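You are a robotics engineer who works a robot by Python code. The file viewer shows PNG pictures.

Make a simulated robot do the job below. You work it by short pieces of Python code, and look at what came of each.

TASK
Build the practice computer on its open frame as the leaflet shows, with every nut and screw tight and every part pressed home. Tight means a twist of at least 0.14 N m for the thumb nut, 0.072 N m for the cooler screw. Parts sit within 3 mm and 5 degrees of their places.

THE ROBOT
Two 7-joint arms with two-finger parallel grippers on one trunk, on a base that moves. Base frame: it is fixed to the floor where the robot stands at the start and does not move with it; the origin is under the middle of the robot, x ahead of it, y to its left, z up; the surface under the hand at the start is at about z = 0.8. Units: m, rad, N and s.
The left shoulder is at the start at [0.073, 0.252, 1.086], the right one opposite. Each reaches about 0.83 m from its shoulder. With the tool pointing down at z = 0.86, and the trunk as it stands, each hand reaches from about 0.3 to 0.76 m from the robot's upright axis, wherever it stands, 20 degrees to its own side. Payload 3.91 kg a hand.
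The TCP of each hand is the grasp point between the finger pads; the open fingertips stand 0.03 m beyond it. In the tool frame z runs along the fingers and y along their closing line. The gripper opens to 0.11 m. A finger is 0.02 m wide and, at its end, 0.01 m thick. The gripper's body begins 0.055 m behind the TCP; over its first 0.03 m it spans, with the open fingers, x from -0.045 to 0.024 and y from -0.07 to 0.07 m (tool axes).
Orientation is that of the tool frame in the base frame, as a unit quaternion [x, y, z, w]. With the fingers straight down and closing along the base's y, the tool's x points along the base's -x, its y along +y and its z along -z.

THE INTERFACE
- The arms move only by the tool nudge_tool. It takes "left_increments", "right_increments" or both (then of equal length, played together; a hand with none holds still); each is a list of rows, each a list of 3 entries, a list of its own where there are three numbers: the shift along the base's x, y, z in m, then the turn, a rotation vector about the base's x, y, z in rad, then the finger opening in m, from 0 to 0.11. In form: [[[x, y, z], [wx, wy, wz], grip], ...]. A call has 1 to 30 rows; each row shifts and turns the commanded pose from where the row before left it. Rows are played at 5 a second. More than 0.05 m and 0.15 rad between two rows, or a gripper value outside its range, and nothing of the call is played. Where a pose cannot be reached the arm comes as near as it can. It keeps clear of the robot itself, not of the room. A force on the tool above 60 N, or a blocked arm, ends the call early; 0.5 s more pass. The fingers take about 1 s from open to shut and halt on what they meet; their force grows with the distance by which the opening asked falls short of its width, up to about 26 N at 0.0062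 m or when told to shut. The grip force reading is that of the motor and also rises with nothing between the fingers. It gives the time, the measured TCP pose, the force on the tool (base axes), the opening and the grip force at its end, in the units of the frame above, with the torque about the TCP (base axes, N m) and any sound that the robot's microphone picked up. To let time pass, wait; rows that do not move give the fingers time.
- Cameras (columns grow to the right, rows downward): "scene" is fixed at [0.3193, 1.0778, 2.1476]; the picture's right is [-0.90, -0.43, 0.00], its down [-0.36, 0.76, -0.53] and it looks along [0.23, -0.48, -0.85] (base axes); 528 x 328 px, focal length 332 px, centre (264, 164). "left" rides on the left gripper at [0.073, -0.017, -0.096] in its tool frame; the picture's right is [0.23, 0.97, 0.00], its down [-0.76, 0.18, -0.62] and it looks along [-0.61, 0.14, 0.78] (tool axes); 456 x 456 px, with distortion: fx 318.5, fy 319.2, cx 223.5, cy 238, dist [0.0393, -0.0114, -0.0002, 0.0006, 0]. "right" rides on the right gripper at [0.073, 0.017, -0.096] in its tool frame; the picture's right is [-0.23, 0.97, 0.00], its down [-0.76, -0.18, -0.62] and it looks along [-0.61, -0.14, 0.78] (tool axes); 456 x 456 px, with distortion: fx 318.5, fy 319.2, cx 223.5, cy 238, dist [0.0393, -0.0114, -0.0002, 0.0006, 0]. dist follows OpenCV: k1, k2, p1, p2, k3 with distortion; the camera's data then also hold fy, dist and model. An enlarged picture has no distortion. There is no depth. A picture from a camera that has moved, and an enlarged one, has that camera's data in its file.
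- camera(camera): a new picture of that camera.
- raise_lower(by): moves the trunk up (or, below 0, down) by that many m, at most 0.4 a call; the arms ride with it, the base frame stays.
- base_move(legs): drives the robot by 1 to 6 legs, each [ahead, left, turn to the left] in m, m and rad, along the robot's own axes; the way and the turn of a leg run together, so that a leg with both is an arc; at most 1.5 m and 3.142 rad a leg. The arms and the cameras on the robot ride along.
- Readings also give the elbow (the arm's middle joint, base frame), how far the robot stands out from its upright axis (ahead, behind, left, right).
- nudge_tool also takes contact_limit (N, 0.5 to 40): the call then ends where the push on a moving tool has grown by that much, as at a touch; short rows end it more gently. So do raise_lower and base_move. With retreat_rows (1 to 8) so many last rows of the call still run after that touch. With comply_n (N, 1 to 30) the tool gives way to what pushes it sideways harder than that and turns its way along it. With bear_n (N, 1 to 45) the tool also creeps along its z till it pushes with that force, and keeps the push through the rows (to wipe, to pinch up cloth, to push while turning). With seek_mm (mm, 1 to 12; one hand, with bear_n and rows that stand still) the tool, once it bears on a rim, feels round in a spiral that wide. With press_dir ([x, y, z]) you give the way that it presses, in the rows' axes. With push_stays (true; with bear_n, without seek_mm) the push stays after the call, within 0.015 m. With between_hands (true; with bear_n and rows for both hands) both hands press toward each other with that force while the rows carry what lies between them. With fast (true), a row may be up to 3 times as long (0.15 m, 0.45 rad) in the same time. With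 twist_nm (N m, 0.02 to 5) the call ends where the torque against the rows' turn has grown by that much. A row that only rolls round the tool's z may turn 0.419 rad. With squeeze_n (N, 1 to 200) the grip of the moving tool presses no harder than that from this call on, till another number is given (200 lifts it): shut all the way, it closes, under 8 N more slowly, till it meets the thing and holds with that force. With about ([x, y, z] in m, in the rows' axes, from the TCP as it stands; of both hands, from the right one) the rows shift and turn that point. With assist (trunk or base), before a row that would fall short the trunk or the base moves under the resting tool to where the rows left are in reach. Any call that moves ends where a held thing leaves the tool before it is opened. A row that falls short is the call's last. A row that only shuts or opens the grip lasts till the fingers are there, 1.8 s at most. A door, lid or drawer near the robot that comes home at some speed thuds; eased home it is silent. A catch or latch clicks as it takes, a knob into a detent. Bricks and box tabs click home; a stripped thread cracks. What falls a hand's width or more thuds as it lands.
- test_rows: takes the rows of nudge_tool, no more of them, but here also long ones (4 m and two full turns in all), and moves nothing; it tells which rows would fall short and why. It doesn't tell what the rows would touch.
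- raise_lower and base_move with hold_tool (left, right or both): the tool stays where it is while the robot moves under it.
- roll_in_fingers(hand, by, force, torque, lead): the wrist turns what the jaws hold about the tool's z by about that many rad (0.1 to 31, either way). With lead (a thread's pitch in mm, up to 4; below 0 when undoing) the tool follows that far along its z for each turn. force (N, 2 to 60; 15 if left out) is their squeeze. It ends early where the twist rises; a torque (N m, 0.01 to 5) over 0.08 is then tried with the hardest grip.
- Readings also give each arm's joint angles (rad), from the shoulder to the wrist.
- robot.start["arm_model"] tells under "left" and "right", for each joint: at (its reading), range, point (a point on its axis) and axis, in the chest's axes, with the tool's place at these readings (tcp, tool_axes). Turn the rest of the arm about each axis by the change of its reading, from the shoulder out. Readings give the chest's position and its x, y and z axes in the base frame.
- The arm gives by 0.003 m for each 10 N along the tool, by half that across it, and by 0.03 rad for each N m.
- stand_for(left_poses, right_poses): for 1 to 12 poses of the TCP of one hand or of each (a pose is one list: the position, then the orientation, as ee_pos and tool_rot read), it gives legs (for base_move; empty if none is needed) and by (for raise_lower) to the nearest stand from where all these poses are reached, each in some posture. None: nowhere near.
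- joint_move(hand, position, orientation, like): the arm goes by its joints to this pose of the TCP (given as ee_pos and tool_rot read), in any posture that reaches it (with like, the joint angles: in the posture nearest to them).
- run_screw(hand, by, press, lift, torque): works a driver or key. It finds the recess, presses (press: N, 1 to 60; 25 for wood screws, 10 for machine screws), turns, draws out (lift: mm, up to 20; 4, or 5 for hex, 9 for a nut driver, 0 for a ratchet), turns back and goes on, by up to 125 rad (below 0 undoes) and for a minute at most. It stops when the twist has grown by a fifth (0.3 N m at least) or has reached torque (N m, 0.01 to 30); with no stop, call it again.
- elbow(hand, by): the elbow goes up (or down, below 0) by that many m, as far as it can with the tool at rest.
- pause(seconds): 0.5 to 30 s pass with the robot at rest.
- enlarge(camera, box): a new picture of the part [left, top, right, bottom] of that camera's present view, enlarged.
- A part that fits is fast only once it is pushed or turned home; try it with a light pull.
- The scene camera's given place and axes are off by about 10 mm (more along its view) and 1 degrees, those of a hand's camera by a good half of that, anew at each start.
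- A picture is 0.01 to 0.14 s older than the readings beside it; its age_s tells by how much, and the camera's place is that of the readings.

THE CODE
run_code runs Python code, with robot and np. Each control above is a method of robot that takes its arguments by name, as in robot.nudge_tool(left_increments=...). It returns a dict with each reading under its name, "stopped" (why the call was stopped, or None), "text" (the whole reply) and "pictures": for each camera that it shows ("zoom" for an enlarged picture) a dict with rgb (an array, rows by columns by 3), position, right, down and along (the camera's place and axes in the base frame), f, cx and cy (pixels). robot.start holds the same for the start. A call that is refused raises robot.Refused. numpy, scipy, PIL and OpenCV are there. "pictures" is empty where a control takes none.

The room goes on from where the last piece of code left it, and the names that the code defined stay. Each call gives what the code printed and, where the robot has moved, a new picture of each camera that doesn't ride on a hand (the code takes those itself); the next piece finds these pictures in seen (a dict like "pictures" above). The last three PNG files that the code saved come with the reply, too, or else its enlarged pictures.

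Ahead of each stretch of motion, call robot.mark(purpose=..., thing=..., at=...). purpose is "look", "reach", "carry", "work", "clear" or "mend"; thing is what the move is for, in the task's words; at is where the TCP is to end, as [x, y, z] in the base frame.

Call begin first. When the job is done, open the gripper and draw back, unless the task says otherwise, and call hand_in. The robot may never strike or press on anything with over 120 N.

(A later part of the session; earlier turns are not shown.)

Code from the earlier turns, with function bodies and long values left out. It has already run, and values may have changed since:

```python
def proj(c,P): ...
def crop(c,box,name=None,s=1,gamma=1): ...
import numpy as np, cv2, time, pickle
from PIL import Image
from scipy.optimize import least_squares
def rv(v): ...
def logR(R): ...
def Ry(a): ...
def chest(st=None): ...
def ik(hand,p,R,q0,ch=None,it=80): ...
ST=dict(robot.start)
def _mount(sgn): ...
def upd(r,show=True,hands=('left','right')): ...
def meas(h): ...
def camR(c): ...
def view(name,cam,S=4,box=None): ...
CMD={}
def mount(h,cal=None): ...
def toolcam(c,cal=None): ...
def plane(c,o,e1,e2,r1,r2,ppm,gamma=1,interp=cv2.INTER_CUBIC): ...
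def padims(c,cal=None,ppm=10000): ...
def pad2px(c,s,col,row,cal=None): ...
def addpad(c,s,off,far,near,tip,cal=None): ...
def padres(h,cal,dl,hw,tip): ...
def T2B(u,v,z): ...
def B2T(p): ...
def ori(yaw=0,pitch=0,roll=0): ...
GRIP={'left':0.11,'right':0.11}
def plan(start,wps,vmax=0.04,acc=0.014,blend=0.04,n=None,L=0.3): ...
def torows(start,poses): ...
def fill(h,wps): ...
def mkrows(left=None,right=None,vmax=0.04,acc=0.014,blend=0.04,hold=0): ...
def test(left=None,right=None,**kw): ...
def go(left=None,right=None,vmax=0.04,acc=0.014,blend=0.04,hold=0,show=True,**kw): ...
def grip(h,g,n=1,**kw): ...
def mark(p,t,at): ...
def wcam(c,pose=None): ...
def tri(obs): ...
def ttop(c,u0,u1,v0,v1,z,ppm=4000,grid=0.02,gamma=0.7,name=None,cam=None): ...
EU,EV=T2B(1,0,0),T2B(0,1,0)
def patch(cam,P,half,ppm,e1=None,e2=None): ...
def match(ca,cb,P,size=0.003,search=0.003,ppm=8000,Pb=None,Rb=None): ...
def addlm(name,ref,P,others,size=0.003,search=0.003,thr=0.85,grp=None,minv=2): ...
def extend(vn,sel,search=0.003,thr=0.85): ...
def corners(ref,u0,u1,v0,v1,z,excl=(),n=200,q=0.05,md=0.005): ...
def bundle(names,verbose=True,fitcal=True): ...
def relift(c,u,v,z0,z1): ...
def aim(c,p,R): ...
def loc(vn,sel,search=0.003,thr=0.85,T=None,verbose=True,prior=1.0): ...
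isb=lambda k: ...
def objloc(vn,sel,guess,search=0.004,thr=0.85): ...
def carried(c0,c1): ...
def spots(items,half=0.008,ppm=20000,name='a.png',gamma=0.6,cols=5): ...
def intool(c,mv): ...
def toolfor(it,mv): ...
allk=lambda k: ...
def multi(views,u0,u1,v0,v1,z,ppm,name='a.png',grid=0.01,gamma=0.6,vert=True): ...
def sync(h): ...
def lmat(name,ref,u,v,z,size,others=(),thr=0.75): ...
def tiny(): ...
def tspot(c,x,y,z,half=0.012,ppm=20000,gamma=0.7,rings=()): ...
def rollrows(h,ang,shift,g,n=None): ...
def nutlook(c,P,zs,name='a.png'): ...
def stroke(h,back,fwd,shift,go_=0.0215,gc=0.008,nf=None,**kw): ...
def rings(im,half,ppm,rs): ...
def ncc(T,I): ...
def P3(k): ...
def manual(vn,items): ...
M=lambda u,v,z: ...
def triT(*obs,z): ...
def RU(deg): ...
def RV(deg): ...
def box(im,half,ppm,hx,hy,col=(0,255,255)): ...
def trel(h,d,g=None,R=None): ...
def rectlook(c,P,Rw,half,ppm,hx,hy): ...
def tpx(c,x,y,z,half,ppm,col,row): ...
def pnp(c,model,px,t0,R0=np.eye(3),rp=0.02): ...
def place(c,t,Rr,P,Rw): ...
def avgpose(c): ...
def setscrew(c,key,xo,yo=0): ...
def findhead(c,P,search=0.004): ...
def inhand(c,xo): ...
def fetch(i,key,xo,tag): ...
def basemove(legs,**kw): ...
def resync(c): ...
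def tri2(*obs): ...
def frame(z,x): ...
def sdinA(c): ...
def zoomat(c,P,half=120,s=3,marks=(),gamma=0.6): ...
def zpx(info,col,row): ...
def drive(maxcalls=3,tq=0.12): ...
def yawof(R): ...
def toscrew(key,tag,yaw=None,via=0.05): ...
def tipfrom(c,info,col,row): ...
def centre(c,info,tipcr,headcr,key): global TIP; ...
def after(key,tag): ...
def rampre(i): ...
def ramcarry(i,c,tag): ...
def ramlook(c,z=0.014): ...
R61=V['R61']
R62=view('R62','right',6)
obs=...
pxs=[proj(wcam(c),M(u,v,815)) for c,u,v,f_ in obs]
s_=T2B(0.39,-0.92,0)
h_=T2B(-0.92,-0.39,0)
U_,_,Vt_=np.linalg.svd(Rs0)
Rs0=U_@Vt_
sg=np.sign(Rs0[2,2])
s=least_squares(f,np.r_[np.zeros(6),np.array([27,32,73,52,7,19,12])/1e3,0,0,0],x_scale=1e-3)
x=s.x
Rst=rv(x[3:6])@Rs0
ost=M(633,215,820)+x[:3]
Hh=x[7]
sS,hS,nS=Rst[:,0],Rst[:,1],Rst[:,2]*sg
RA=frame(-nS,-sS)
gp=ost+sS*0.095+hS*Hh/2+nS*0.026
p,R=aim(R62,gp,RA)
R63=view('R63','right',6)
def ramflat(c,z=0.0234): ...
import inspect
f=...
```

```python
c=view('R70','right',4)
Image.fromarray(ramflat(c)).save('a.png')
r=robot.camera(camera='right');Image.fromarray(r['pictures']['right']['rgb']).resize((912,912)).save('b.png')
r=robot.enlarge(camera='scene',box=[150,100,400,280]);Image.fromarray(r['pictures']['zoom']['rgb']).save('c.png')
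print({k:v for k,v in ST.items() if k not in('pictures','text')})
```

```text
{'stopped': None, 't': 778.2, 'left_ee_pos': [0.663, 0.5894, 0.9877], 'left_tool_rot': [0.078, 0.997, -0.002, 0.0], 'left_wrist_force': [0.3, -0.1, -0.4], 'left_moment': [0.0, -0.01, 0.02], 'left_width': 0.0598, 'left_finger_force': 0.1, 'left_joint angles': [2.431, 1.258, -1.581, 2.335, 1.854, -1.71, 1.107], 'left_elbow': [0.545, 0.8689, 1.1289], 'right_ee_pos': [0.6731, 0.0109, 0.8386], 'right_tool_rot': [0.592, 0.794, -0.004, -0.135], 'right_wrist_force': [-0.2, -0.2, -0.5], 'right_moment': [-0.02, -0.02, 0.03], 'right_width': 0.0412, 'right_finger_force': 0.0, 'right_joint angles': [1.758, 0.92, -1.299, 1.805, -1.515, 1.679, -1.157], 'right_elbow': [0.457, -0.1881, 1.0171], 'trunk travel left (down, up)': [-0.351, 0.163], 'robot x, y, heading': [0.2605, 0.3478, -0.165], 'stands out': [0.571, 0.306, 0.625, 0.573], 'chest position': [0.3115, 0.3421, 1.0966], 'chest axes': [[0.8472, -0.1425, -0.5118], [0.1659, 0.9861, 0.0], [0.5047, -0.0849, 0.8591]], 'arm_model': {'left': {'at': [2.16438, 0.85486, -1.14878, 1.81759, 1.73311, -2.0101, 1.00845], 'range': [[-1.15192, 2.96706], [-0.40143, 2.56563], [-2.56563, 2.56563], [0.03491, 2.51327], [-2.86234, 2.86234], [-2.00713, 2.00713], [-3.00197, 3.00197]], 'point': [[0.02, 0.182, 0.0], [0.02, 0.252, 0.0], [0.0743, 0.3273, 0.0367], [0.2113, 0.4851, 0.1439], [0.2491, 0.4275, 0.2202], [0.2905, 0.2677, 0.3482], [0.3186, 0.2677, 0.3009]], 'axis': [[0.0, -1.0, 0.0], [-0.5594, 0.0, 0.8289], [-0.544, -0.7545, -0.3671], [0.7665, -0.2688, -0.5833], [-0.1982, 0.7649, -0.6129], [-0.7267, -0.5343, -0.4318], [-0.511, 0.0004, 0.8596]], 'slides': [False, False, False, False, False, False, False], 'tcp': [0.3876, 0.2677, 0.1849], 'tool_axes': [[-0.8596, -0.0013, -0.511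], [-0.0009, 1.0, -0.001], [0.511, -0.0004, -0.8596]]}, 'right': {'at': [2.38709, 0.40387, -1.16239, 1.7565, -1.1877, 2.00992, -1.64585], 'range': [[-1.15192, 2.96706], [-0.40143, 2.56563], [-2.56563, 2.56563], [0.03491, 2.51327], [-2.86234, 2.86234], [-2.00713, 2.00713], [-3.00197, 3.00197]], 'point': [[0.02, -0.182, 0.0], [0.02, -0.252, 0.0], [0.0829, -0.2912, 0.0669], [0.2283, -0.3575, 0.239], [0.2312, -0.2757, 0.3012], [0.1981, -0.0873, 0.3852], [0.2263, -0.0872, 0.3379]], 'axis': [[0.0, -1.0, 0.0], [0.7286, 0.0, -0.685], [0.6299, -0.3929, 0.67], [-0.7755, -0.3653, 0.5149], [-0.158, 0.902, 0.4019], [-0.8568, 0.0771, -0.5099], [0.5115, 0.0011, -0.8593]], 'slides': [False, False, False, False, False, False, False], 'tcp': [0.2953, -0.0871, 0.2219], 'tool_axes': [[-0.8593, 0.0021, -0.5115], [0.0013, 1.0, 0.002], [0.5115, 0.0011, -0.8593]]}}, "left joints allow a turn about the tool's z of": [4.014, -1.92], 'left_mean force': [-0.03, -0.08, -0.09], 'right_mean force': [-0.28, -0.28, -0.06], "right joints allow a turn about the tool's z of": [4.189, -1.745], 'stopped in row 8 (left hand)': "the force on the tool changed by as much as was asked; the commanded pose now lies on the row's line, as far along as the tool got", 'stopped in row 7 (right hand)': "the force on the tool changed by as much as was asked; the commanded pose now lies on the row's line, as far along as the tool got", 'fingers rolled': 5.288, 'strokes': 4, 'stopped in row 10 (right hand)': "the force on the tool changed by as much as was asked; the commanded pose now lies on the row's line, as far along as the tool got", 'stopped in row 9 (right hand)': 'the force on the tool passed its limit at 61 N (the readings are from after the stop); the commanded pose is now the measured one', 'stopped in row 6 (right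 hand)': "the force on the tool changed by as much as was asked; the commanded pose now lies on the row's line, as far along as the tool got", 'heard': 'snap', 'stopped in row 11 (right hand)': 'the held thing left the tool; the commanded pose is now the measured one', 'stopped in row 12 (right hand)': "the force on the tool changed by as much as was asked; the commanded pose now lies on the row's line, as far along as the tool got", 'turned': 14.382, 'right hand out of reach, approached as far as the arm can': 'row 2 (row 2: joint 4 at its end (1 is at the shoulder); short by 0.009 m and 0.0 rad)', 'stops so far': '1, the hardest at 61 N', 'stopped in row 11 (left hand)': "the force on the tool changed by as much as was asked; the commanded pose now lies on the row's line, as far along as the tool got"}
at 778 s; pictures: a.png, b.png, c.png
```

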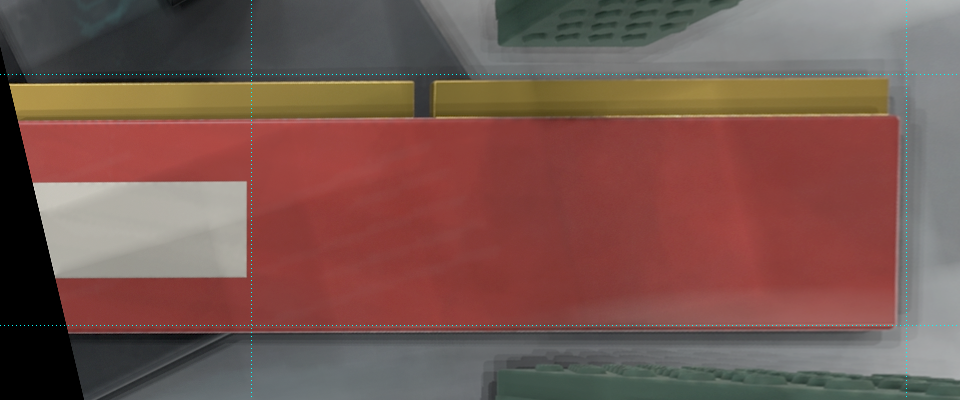

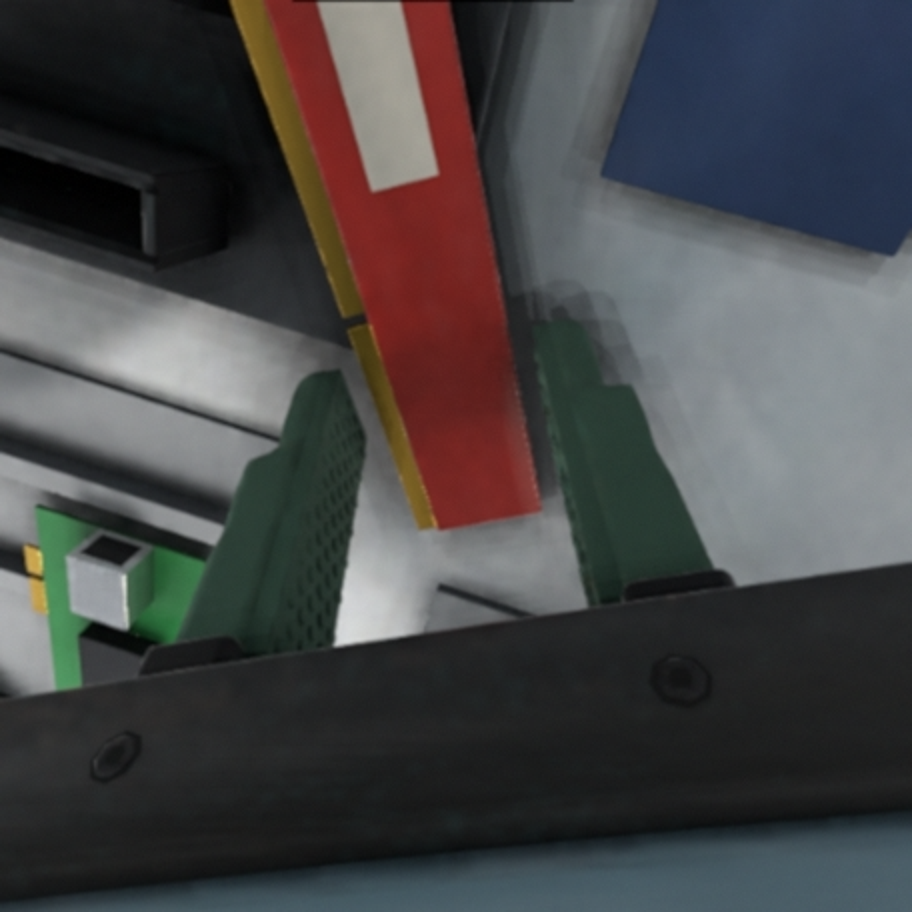

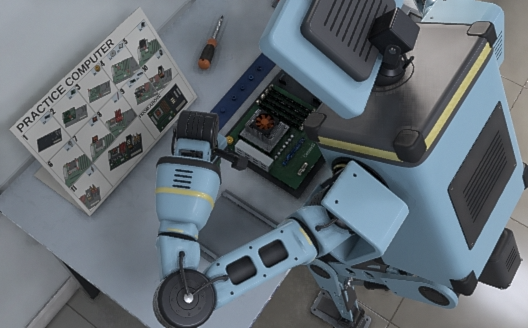

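```python
mark('mend','memory stick',CMD['right'][0]+[0,0,0.03])
r=grip('right',0.02,squeeze_n=14)
print(ST['right_width'],ST['right_finger_force'],ST['right_wrist_force'])
c=view('R71','right',4)
Image.fromarray(ramflat(c)).save('a.png')
```

```text
t 779.0 stopped: None
   left_mean force : [-0.19, -0.04, -0.14]
   right_mean force : [0.27, 0.28, -0.01]
   right joints allow a turn about the tool's z of : [4.189, -1.745]
   stops so far : 1, the hardest at 61 N
   right [0.6731, 0.011, 0.8385] F [-1.2, 0.3, 0.2] M [0.01, 0.01, 0.0] w 0.0313 gf 12.4
0.0313 12.4 [-1.2, 0.3, 0.2]
at 779 s; pictures: scene, a.png
```

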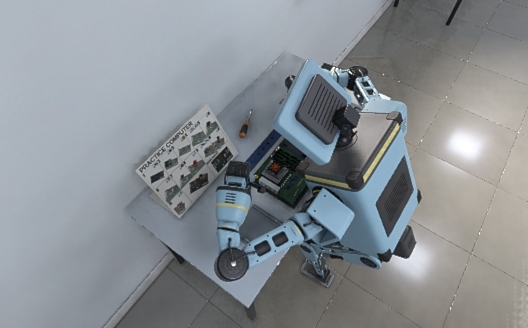

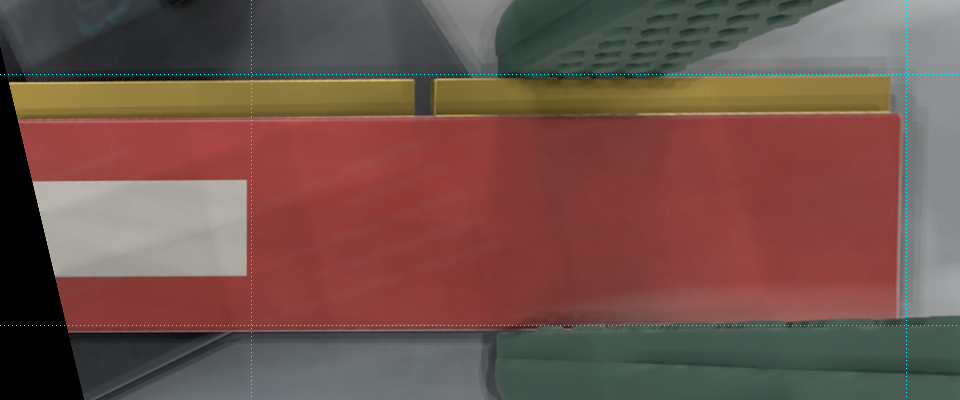

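```python
p=CMD['right'][0]
go(right=[(p+nS*0.008+[0,0,0.002],None),(p+nS*0.008+[0,0,0.02],None)],vmax=0.006,acc=0.003,blend=0.005)
c=view('R72','right',4)
Image.fromarray(ramflat(c)).save('a.png')
```

```text
t 780.9 stopped: None
   right joints allow a turn about the tool's z of : [4.189, -1.745]
   stops so far : 1, the hardest at 61 N
   right [0.6732, 0.0103, 0.8655] F [-0.1, -0.8, -0.7] M [-0.01, -0.04, -0.03] w 0.0313 gf 12.0
   err right uvz mm [ 0.5  1.  -0.3] mrad [ 1. -2.  2.] at uvz [0.6625 0.1201 0.8655]
at 781 s; pictures: scene, a.png
```

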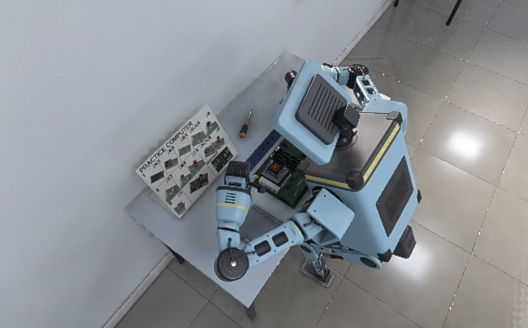

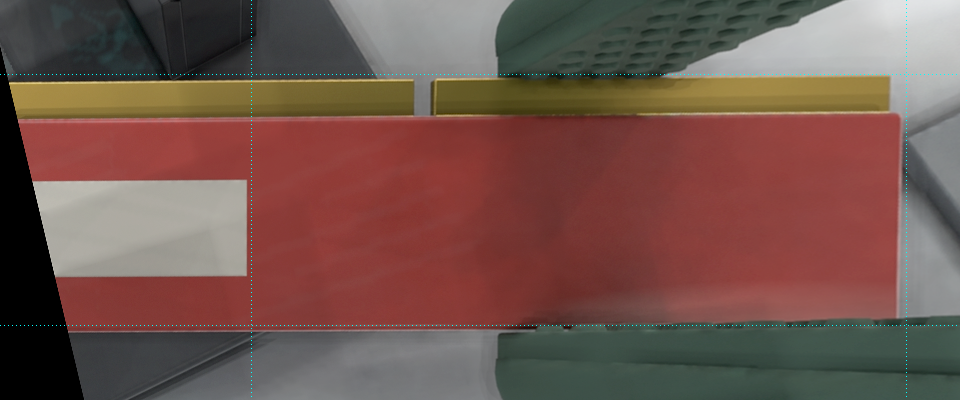

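```python
RH=frame(T2B(0,1,-1),-EU);RL=frame(T2B(0,-1,-1),-EU)
sc=np.array([0.0292,0.0005,0.026])
def hoposes(C):
    pr=C-RH@sc
    pl=C+RH@np.array([0.004,0.01565+0.014,0])
    return pr,pl
for C in [M(690,335,900),M(660,335,905),M(630,335,910)]:
    pr,pl=hoposes(C)
    print(B2T(pr)*1e3,B2T(pl)*1e3)
    r=test(right=[(pr,RH,None),(pr,RH,None)],left=[(pl-RL[:,2]*0.04,RL,0.03),(pl,RL,0.03)])
    print(r if not isinstance(r,dict) else r['text'])
tiny()
```

```text
[719.2    316.2617 918.0312] [686.     355.9657 920.9657]
13 rows: every row is in reach
every row is in reach
[689.2    316.2617 923.0312] [656.     355.9657 925.9657]
13 rows: every row is in reach
every row is in reach
[659.2    316.2617 928.0312] [626.     355.9657 930.9657]
13 rows: every row is in reach
every row is in reach
at 781 s; pictures: scene, t.png
```

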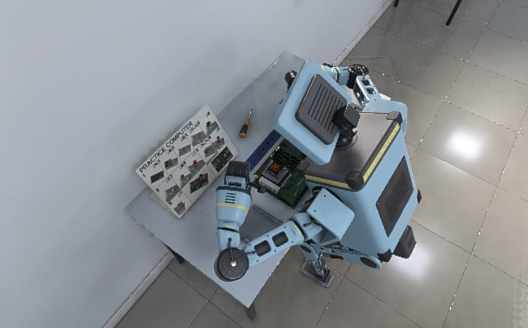

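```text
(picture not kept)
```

```python
C=M(690,335,890);pr,pl=hoposes(C)
mark('mend','memory stick',pr)
p=CMD['right'][0]
go(right=[(p+T2B(0.005,0.02,0.035),None),(pr,RH)],left=[(pl-RL[:,2]*0.03+T2B(-0.01,0.06,0.04),RL,0.03),(pl-RL[:,2]*0.03,RL,0.03)],vmax=0.022,acc=0.005,blend=0.03)
c=view('R73','right',4);cl=view('L73','left',4)
Image.fromarray(ramflat(c)).save('a.png')
Image.fromarray(cl['rgb']).resize((912,912)).save('b.png')
Image.fromarray(c['rgb']).resize((912,912)).save('c.png')
```

```text
t 786.3 stopped: None
   left joints allow a turn about the tool's z of : [4.189, -2.443]
   right joints allow a turn about the tool's z of : [5.236, -0.698]
   stops so far : 1, the hardest at 61 N
   left [0.7347, 0.259, 0.9301] F [0.7, 0.1, -0.4] M [0.0, -0.03, -0.01] w 0.0306 gf 0.1
   right [0.7618, 0.1962, 0.9079] F [0.4, -0.6, -0.1] M [-0.02, -0.01, 0.01] w 0.0314 gf 11.9
   err left uvz mm [-3.5 -1.7 -2.1] mrad [-6.  7. -1.] at uvz [0.6825 0.3755 0.9301]
   err right uvz mm [ 0.3  1.7 -0.1] mrad [-4. -0.  2.] at uvz [0.7195 0.318  0.9079]
at 786 s; pictures: scene, a.png, b.png, c.png
```

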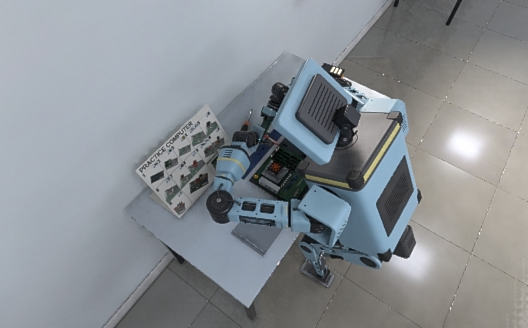

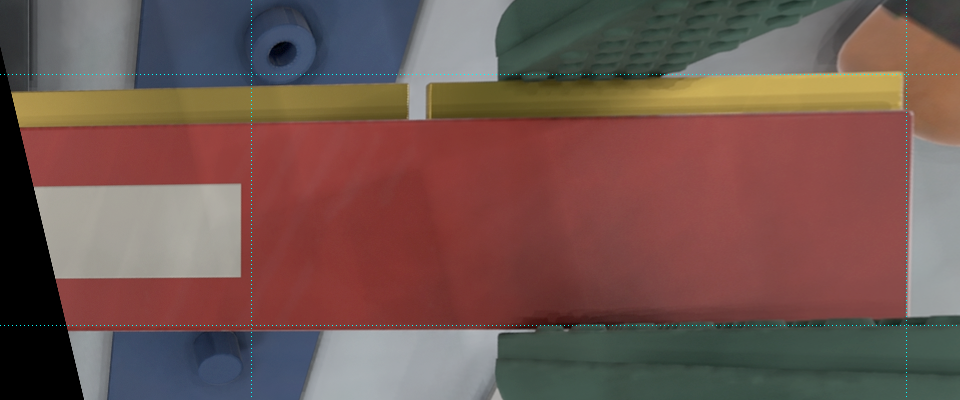

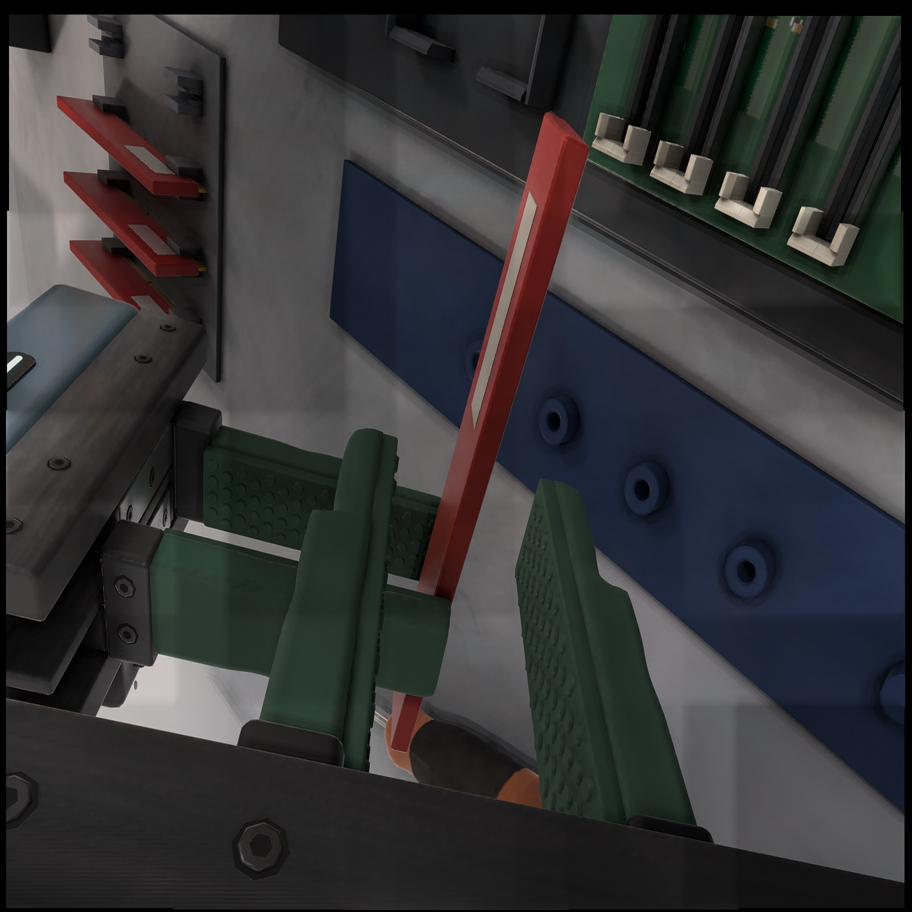

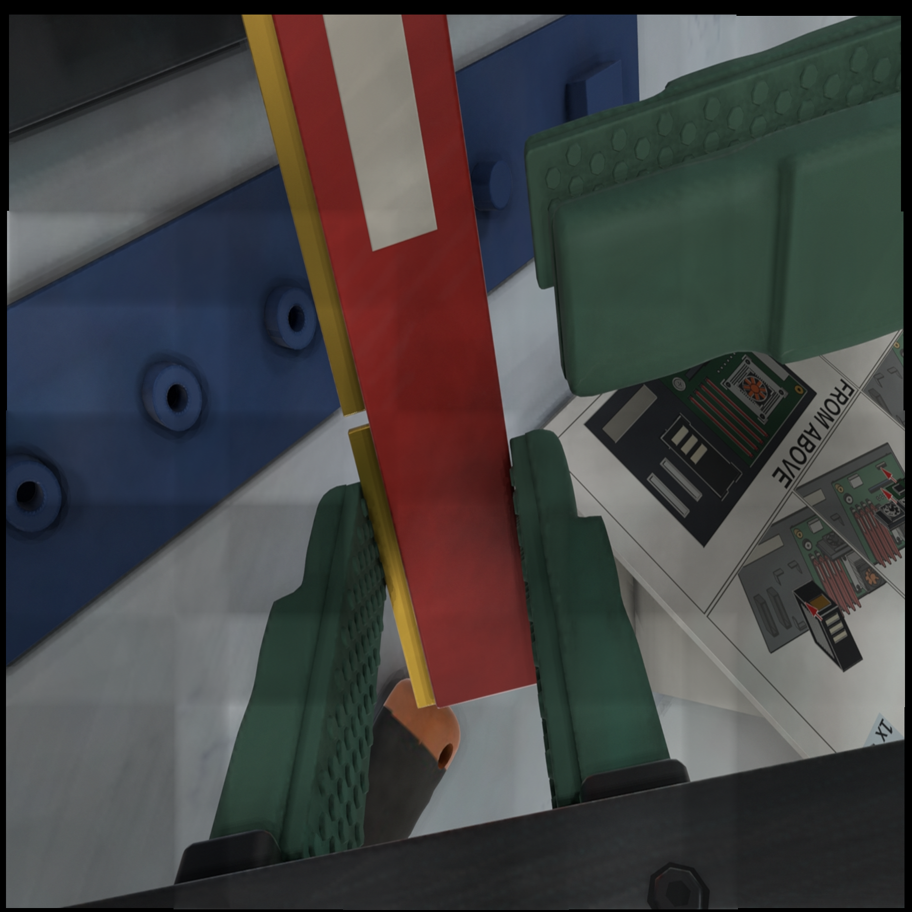

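```python
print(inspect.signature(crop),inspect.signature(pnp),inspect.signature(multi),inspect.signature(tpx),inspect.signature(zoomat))
print(cl['rgb'].shape,c['rgb'].shape)
def cr(c,x0,y0,w,h,s=4,g=0.7):
    im=c['rgb'][y0:y0+h,x0:x0+w];im=cv2.resize(im,None,fx=s,fy=s,interpolation=cv2.INTER_CUBIC)
    im=(255*(im/255.)**g).astype(np.uint8).copy()
    for x in range((x0//20+1)*20,x0+w,20):
        col=int((x-x0+0.5)*s);im[::8,col]=(255,255,0);cv2.putText(im,str(x),(col+2,10),0,0.35,(255,255,0),1)
    for y in range((y0//20+1)*20,y0+h,20):
        r=int((y-y0+0.5)*s);im[r,::8]=(255,255,0);cv2.putText(im,str(y),(2,r-2),0,0.35,(255,255,0),1)
    return im
Image.fromarray(np.hstack([cr(cl,1060,200,130,130),cr(cl,750,1420,130,130)])).save('a.png')
Image.fromarray(np.hstack([cr(cl,1010,340,130,130),cr(cl,900,760,130,130)])).save('b.png')
Image.fromarray(np.vstack([np.hstack([cr(c,720,430,170,110,3),cr(c,660,790,170,110,3)]),np.hstack([cr(c,800,1350,170,110,3),cr(c,960,1320,170,110,3)])])).save('c.png')
```

```text
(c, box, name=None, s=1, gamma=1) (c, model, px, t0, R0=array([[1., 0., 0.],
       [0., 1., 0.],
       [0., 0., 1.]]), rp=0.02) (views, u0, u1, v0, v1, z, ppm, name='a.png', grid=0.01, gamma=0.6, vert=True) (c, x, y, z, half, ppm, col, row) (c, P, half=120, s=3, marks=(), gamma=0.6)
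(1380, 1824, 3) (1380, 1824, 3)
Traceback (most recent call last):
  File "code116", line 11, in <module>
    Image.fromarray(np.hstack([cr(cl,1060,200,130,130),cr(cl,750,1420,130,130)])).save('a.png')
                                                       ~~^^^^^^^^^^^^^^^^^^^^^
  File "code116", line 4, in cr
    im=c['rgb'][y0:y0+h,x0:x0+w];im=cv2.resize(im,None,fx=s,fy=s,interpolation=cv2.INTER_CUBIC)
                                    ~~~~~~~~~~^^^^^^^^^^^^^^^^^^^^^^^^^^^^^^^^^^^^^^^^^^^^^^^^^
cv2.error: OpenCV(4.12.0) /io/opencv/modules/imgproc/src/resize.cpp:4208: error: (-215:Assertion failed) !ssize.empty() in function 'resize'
at 786 s; pictures: none, as the robot has not moved
```

```python
Image.fromarray(np.hstack([cr(cl,1060,140,130,130),cr(cl,750,1040,130,130)])).save('a.png')
Image.fromarray(np.hstack([cr(cl,1010,250,130,130),cr(cl,900,560,130,130)])).save('b.png')
Image.fromarray(np.vstack([np.hstack([cr(c,720,310,170,110,3),cr(c,660,580,170,110,3)]),np.hstack([cr(c,800,1000,170,110,3),cr(c,960,980,170,110,3)])])).save('c.png')
```

```text
at 786 s; pictures: a.png, b.png, c.png
```

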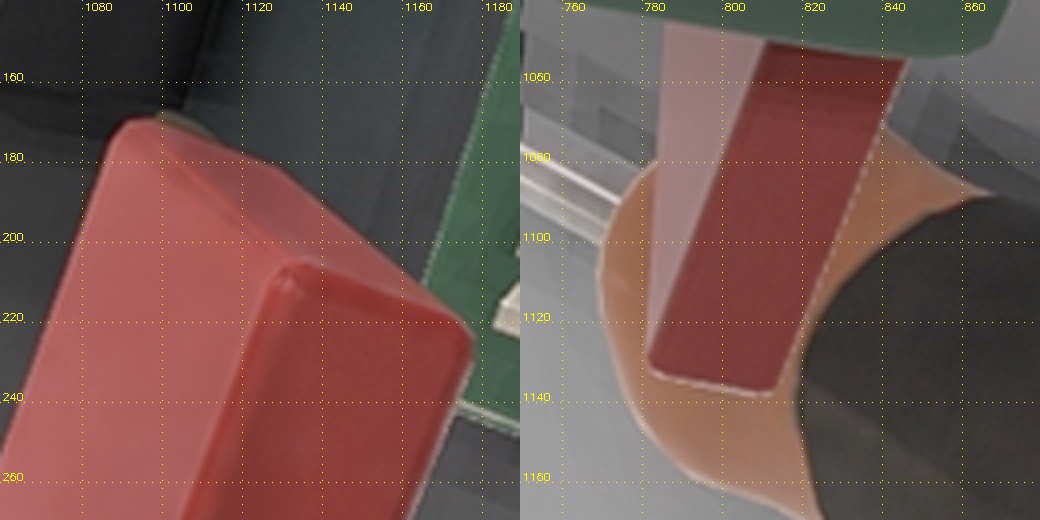

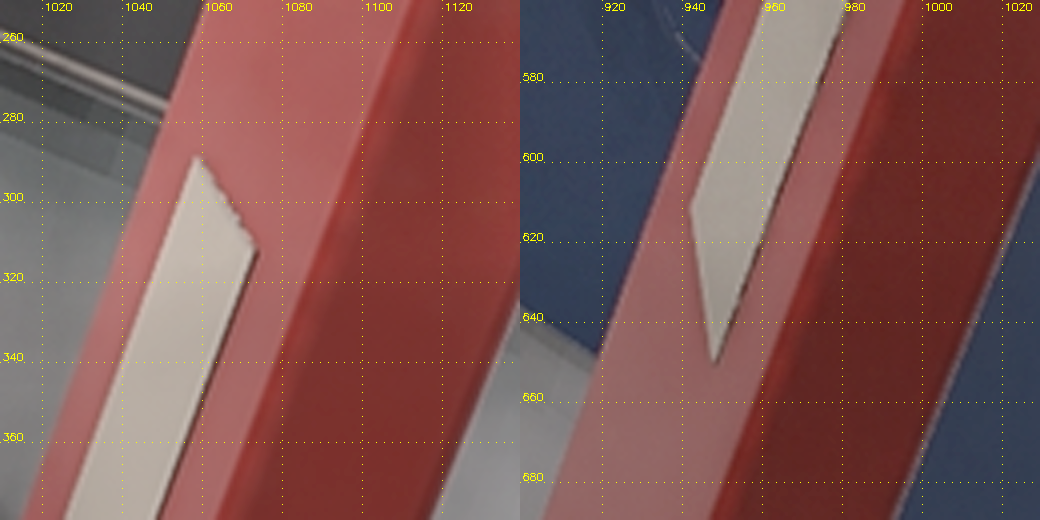

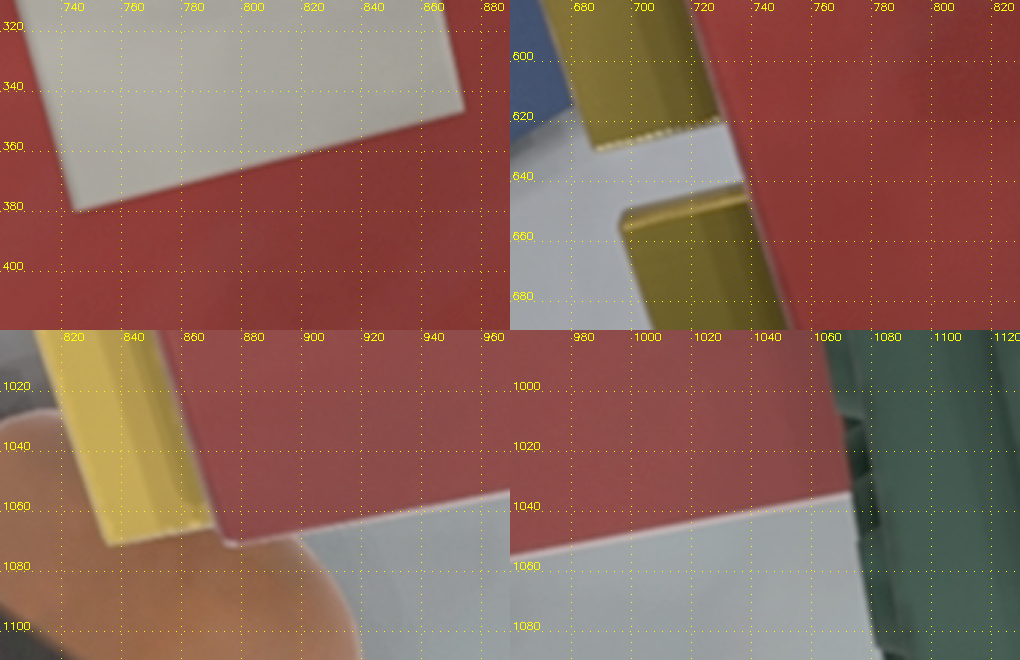

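```python
def fit2(cl,cr_,obsL,obsR,t0,R0,wp=0.0015,wr=0.005):
    "object pose in left tool frame; right tool relative to left by readings (prior)"
    pL,RL_=avgpose(cl);pR,RR_=avgpose(cr_)
    trl=RL_.T@(pR-pL);Rrl=RL_.T@RR_
    tl=toolcam(cl);tr=toolcam(cr_)
    ML=np.array([o[0] for o in obsL])/1e3;UL=np.array([o[1] for o in obsL])
    MR=np.array([o[0] for o in obsR])/1e3;UR=np.array([o[1] for o in obsR])
    def res(d):
        R=rv(d[3:6])@R0;t=t0+d[:3]
        e1=proj(tl,ML@R.T+t)-UL
        e2=proj(tr,(MR@R.T+t-trl-d[6:9])@(rv(d[9:12])@Rrl))-UR
        return np.r_[e1.ravel(),e2.ravel(),d[6:9]/wp,d[9:12]/wr]
    s=least_squares(res,np.zeros(12),x_scale=1e-3)
    print('res',s.fun.round(1));print('rel corr',(s.x[6:]*1e3).round(1))
    t=t0+s.x[:3];R=rv(s.x[3:6])@R0
    print('t',(t*1e3).round(2),'rot mrad',(logR(R)*1e3).round(1));return t,R
oL=[((66.67,-2.6,0),(1128.5,203)),((66.67,2.6,0),(1180.5,220)),((-66.67,-2.6,0),(780,1133)),((-66.67,2.6,0),(812,1139)),((66.67,-2.6,26.5),(1091,167)),((15,-2.65,6.8),(948,651)),((15,-2.65,18.7),(941.5,611))]
oR=[((15,-2.65,6.8),(874.5,347)),((15,-2.65,18.7),(744.5,380.5)),((-66.67,-2.6,26.5),(876,1073))]
ts,Rs=fit2(cl,c,oL,oR,np.array([-0.004,0,0.044]),np.eye(3))
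for px in[(1074,312),(1058,288)]:
    tl=toolcam(cl);d=np.array([(px[0]-tl['cx'])/tl['f'],(px[1]-tl['cy'])/tl['f'],1])@np.stack([tl['right'],tl['down'],tl['along']])
    o=Rs.T@(tl['position']-ts);d=Rs.T@d;print((o+d*(-0.00265-o[1])/d[1])*1e3)
tiny()
```

```text
res [ 1.3 -0.6 -1.7  1.  -0.3 -0.2 -0.3  0.3 -0.8 -0.9  0.3 -0.2  1.7  0.7 -1.   0.   1.  -0.3  0.   0.4  0.4 -0.5  0.2  0.1 -0.1  0.6]
rel corr [ 0.7 -0.8  0.4  0.5 -0.6  3.2]
t [-8.26  3.85 40.89] rot mrad [21.2 -5.  80.8]
[55.1916 -2.65    6.5617]
[55.0176 -2.65   19.6671]
at 786 s; pictures: t.png
```

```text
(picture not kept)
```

```python
TG=np.array([-0.004,0,0.014])
p0,R0_=CMD['left']
R1=R0_@Rs;p1=p0+R0_@ts-R1@TG
mark('mend','memory stick',p1)
go(left=[(p1-R1[:,2]*0.014,R1,0.022),(p1,R1,0.014)],vmax=0.008,acc=0.004,blend=0.008)
cl=view('L74','left',4);c=view('R74','right',4)
def stickov(c,t=TG,R=np.eye(3),cam=None,s=0.55):
    im=(255*(c['rgb']/255.)**0.7).astype(np.uint8).copy();tc=cam or toolcam(c)
    def ln(a,b):
        q=proj(tc,np.array([a,b])/1e3@R.T+t);cv2.line(im,tuple(np.round(q[0]*16).astype(int)),tuple(np.round(q[1]*16).astype(int)),(0,255,255),1,cv2.LINE_AA,4)
    for y in(-2.6,2.6):
        ln((66.67,y,0),(-66.67,y,0));ln((66.67,y,0),(66.67,y,26.5))
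    ln((66.67,-2.6,0),(66.67,2.6,0));ln((-66.67,-2.6,0),(-66.67,2.6,0))
    return im
Image.fromarray(stickov(cl)[0:1300,600:1500]).save('a.png')
Image.fromarray(c['rgb'][::2,::2]).save('b.png')
```

```text
t 788.4 stopped: None
   left joints allow a turn about the tool's z of : [4.014, -2.618]
   stops so far : 1, the hardest at 61 N
   left [0.7386, 0.2434, 0.9079] F [-0.4, 0.3, 0.0] M [0.0, 0.0, 0.0] w 0.0138 gf 0.1
   err left uvz mm [-1.3 -0.5 -2.1] mrad [-6.  5. -1.] at uvz [0.6889 0.3608 0.9079]
at 788 s; pictures: scene, a.png, b.png
```

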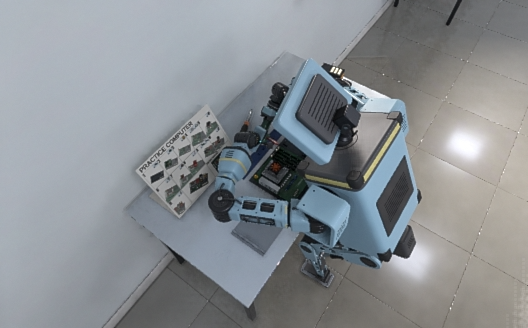

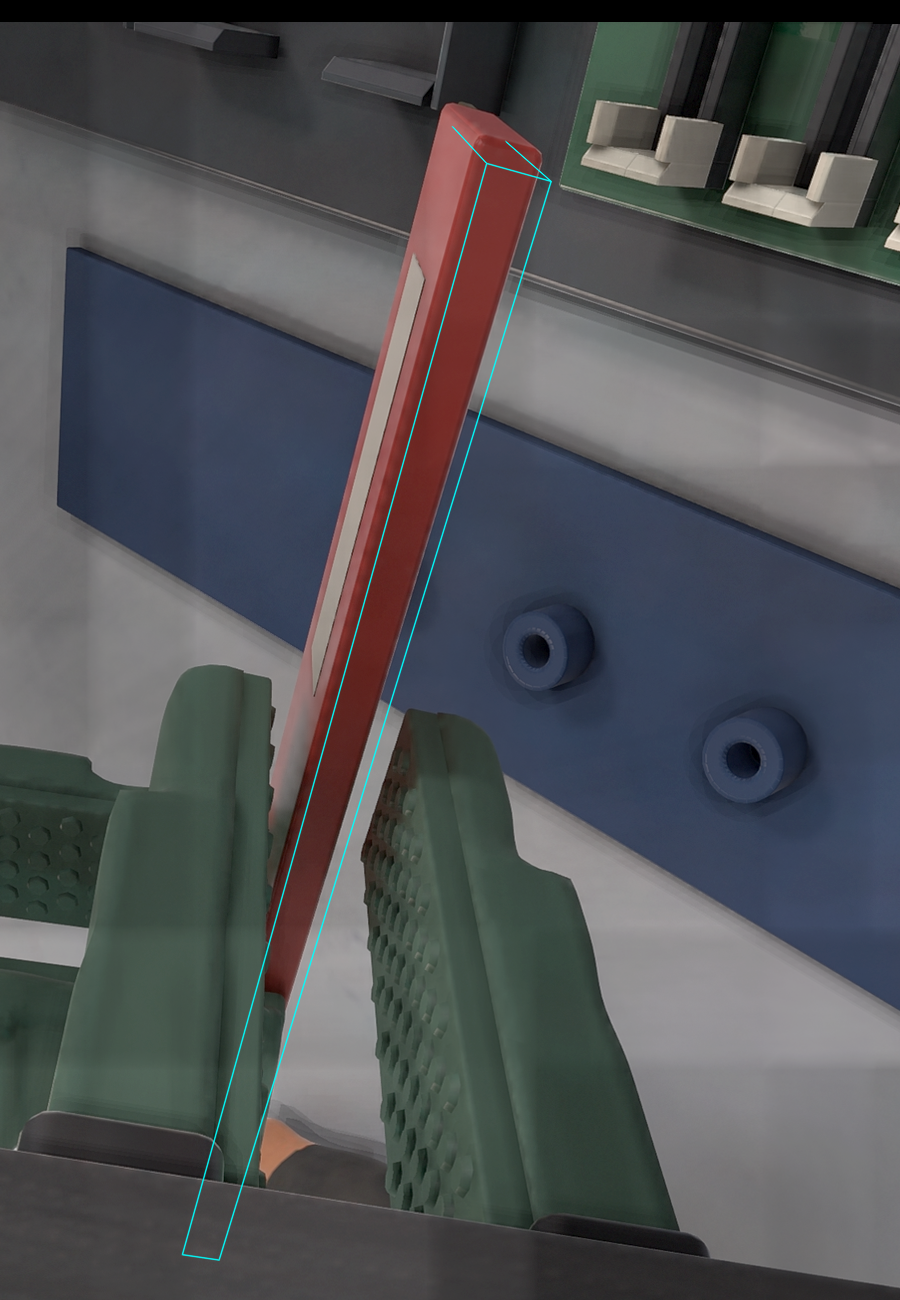

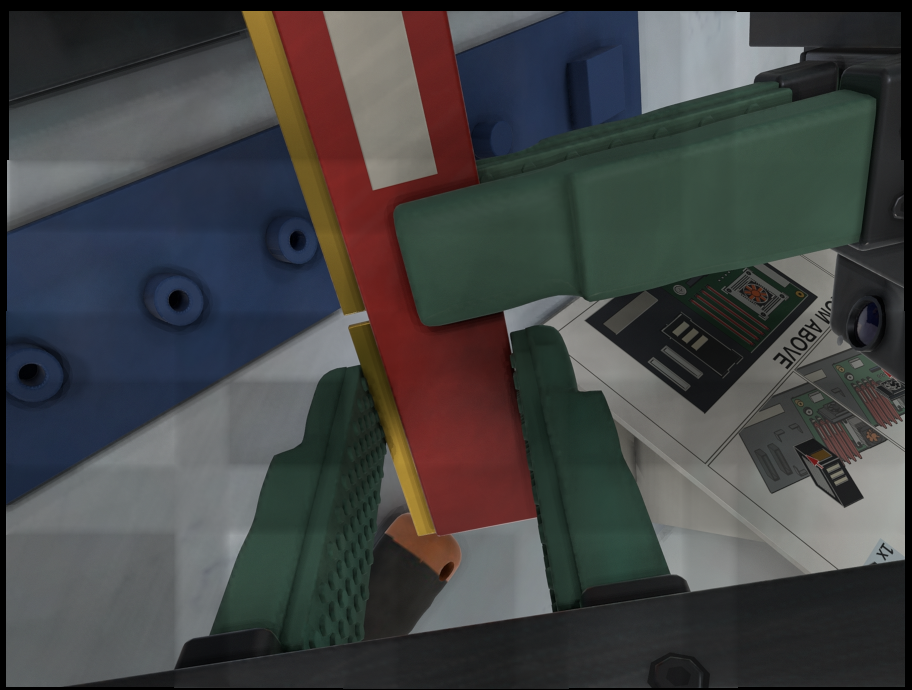

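```python
go(left=[trel('left',(0.5,-1.3,0.5),0.009)],vmax=0.003,show=False)
grip('left',0.0,squeeze_n=15)
cl=view('L75','left',4)
Image.fromarray(stickov(cl)[0:1300,600:1500]).save('a.png')
print(ST['right_wrist_force'],ST['right_width'])
```

```text
t 789.8 stopped: None
   left_mean force : [0.36, -0.11, 0.06]
   right_mean force : [-0.14, -0.08, 0.18]
   left joints allow a turn about the tool's z of : [4.014, -2.618]
   stops so far : 1, the hardest at 61 N
   left [0.7369, 0.2437, 0.9072] F [0.1, -0.4, 0.1] M [-0.01, 0.05, 0.03] w 0.0046 gf 16.2
[0.6, -0.1, 0.9] 0.0314
at 790 s; pictures: scene, a.png
```

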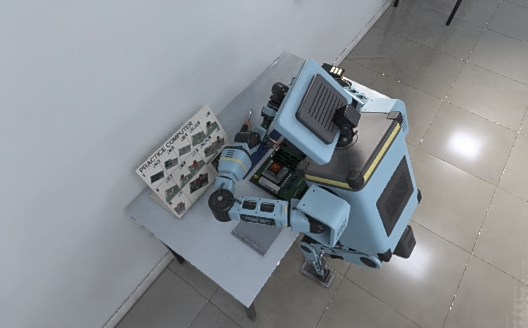

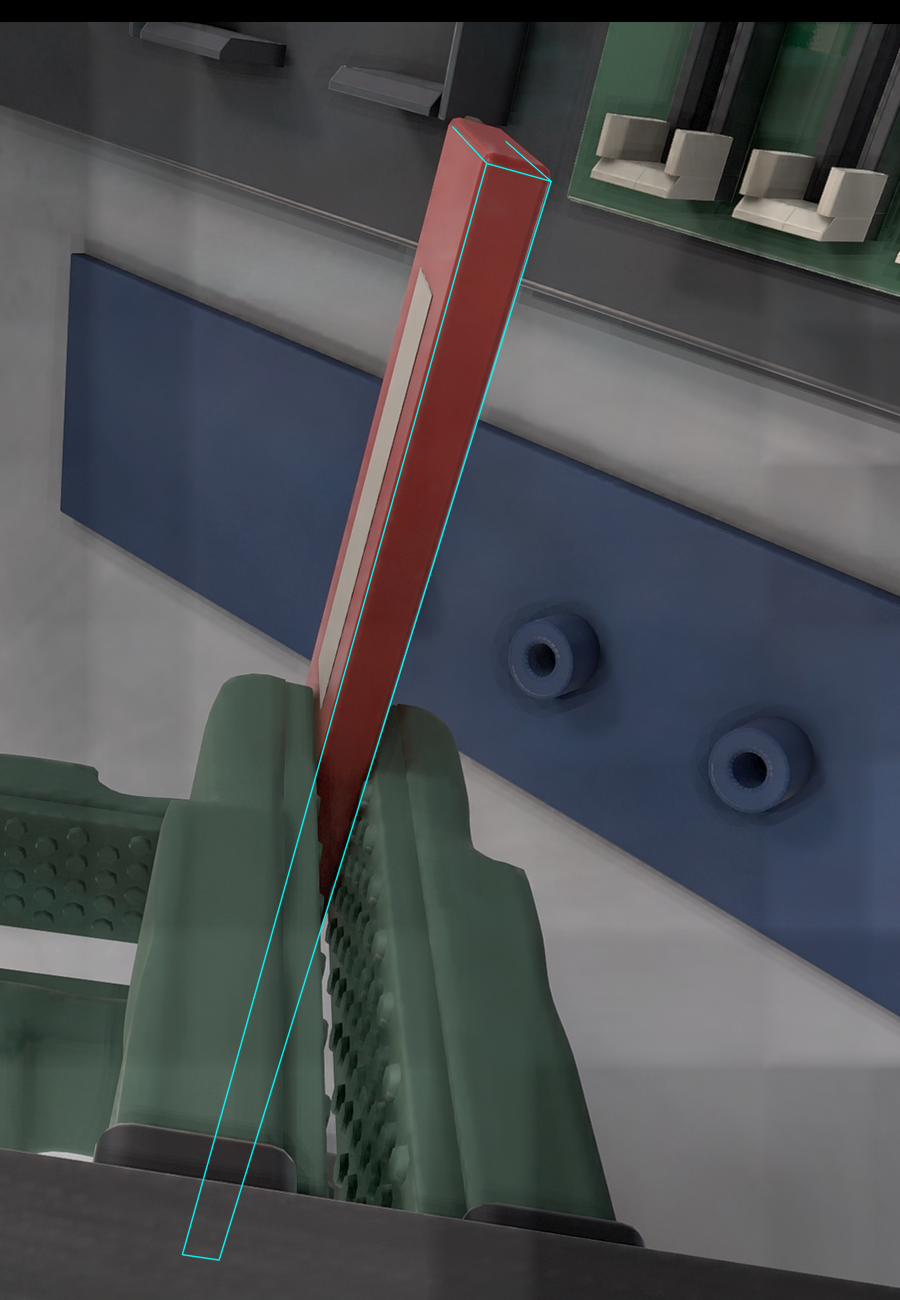

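```python
mark('clear','memory stick',trel('right',(0,0,-25))[0])
grip('right',0.044,show=False)
go(right=[trel('right',(0,0,-22),0.044)],vmax=0.012,acc=0.006)
cl=view('L76','left',4);c=view('R76','right',4)
Image.fromarray(stickov(cl)[0:900,600:1500]).save('a.png')
Image.fromarray(c['rgb'][::2,::2]).save('b.png')
print(ST['left_width'])
```

```text
t 790.4 stopped: None
   left_mean force : [0.08, 0.13, -0.16]
   right_mean force : [0.05, -0.33, 0.03]
   right joints allow a turn about the tool's z of : [5.236, -0.698]
   stops so far : 1, the hardest at 61 N
   right [0.7617, 0.1958, 0.9079] F [-0.9, -0.4, 0.4] M [-0.02, -0.03, -0.04] w 0.0442 gf 0.0
t 791.5 stopped: None
   right joints allow a turn about the tool's z of : [6.109, -0.698]
   stops so far : 1, the hardest at 61 N
   right [0.7584, 0.1813, 0.9261] F [0.1, -0.4, -0.6] M [-0.01, 0.03, 0.01] w 0.0442 gf 0.1
   err right uvz mm [-0.6  2.   2.5] mrad [-3.  1. -0.] at uvz [0.7186 0.3027 0.9261]
0.0046
at 792 s; pictures: scene, a.png, b.png
```

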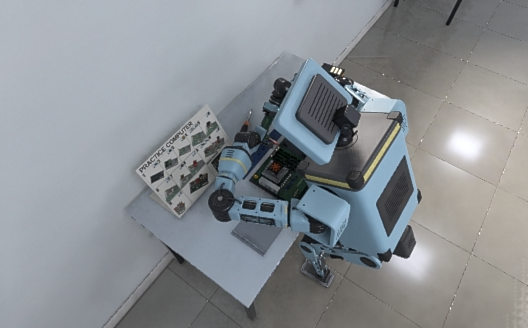

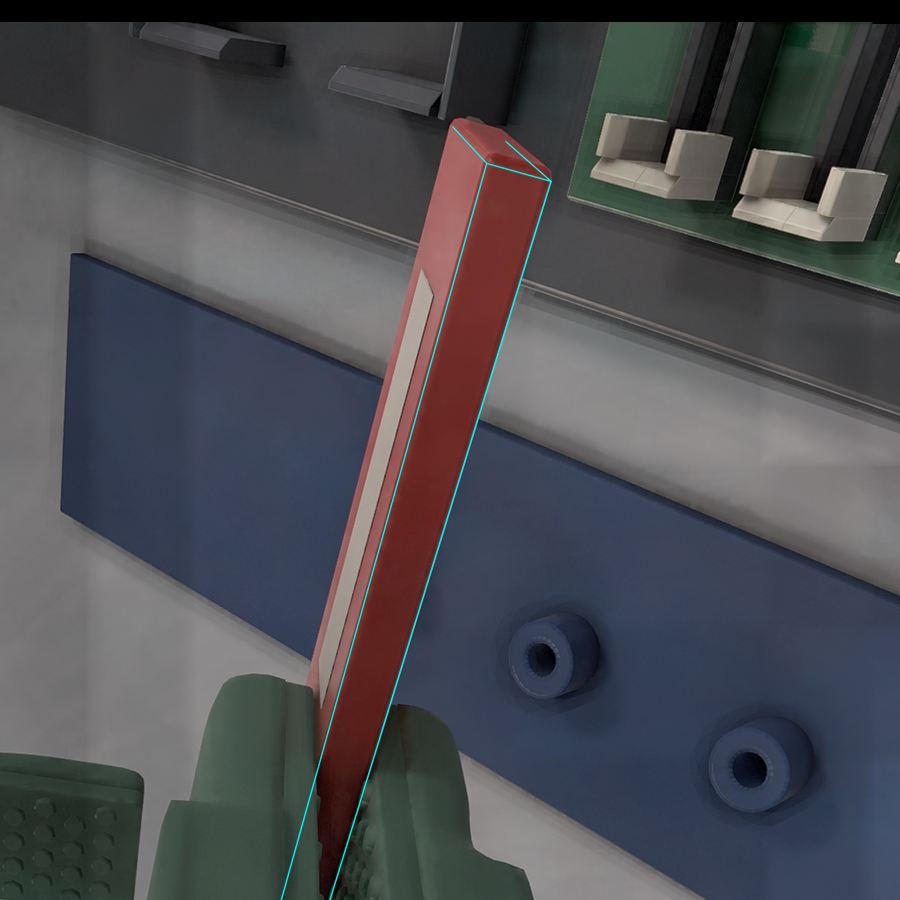

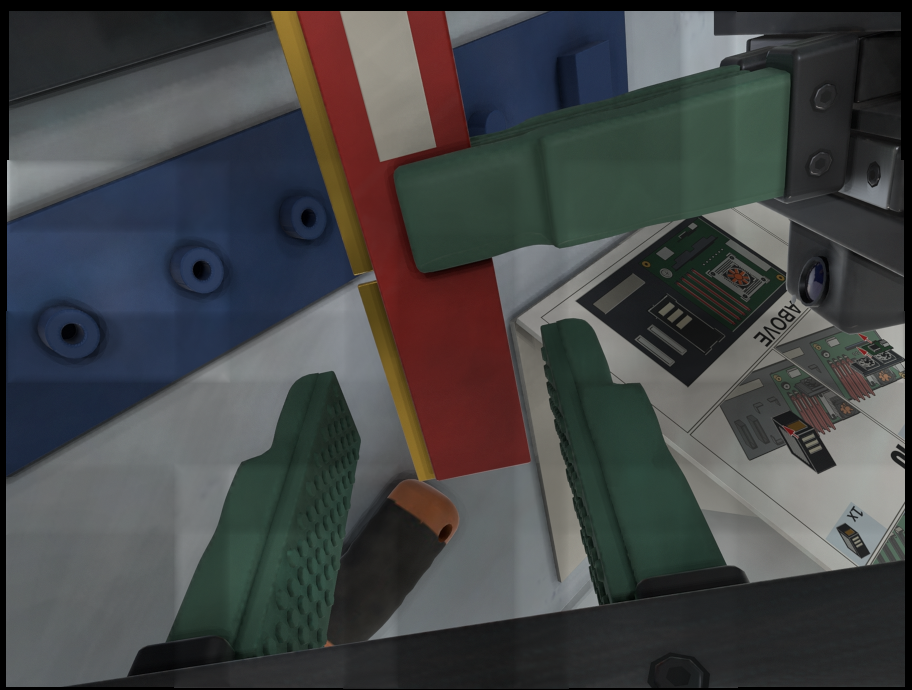

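```python
def crs(c,pts,w=64,s=4,ncol=4):
    t=[cr(c,int(x-w/2),int(y-w/2),w,w,s) for x,y in pts]
    while len(t)%ncol: t.append(t[0]*0)
    return np.vstack([np.hstack(t[i:i+ncol]) for i in range(0,len(t),ncol)])
Image.fromarray(np.vstack([crs(cl,[(1088,155),(1145,172),(1056,122),(1028,280),(922,690)]),crs(c,[(762,322),(872,296),(868,958),(1058,924),(842,958),(714,556)])])).save('a.png')
```

```text
at 792 s; pictures: a.png
```

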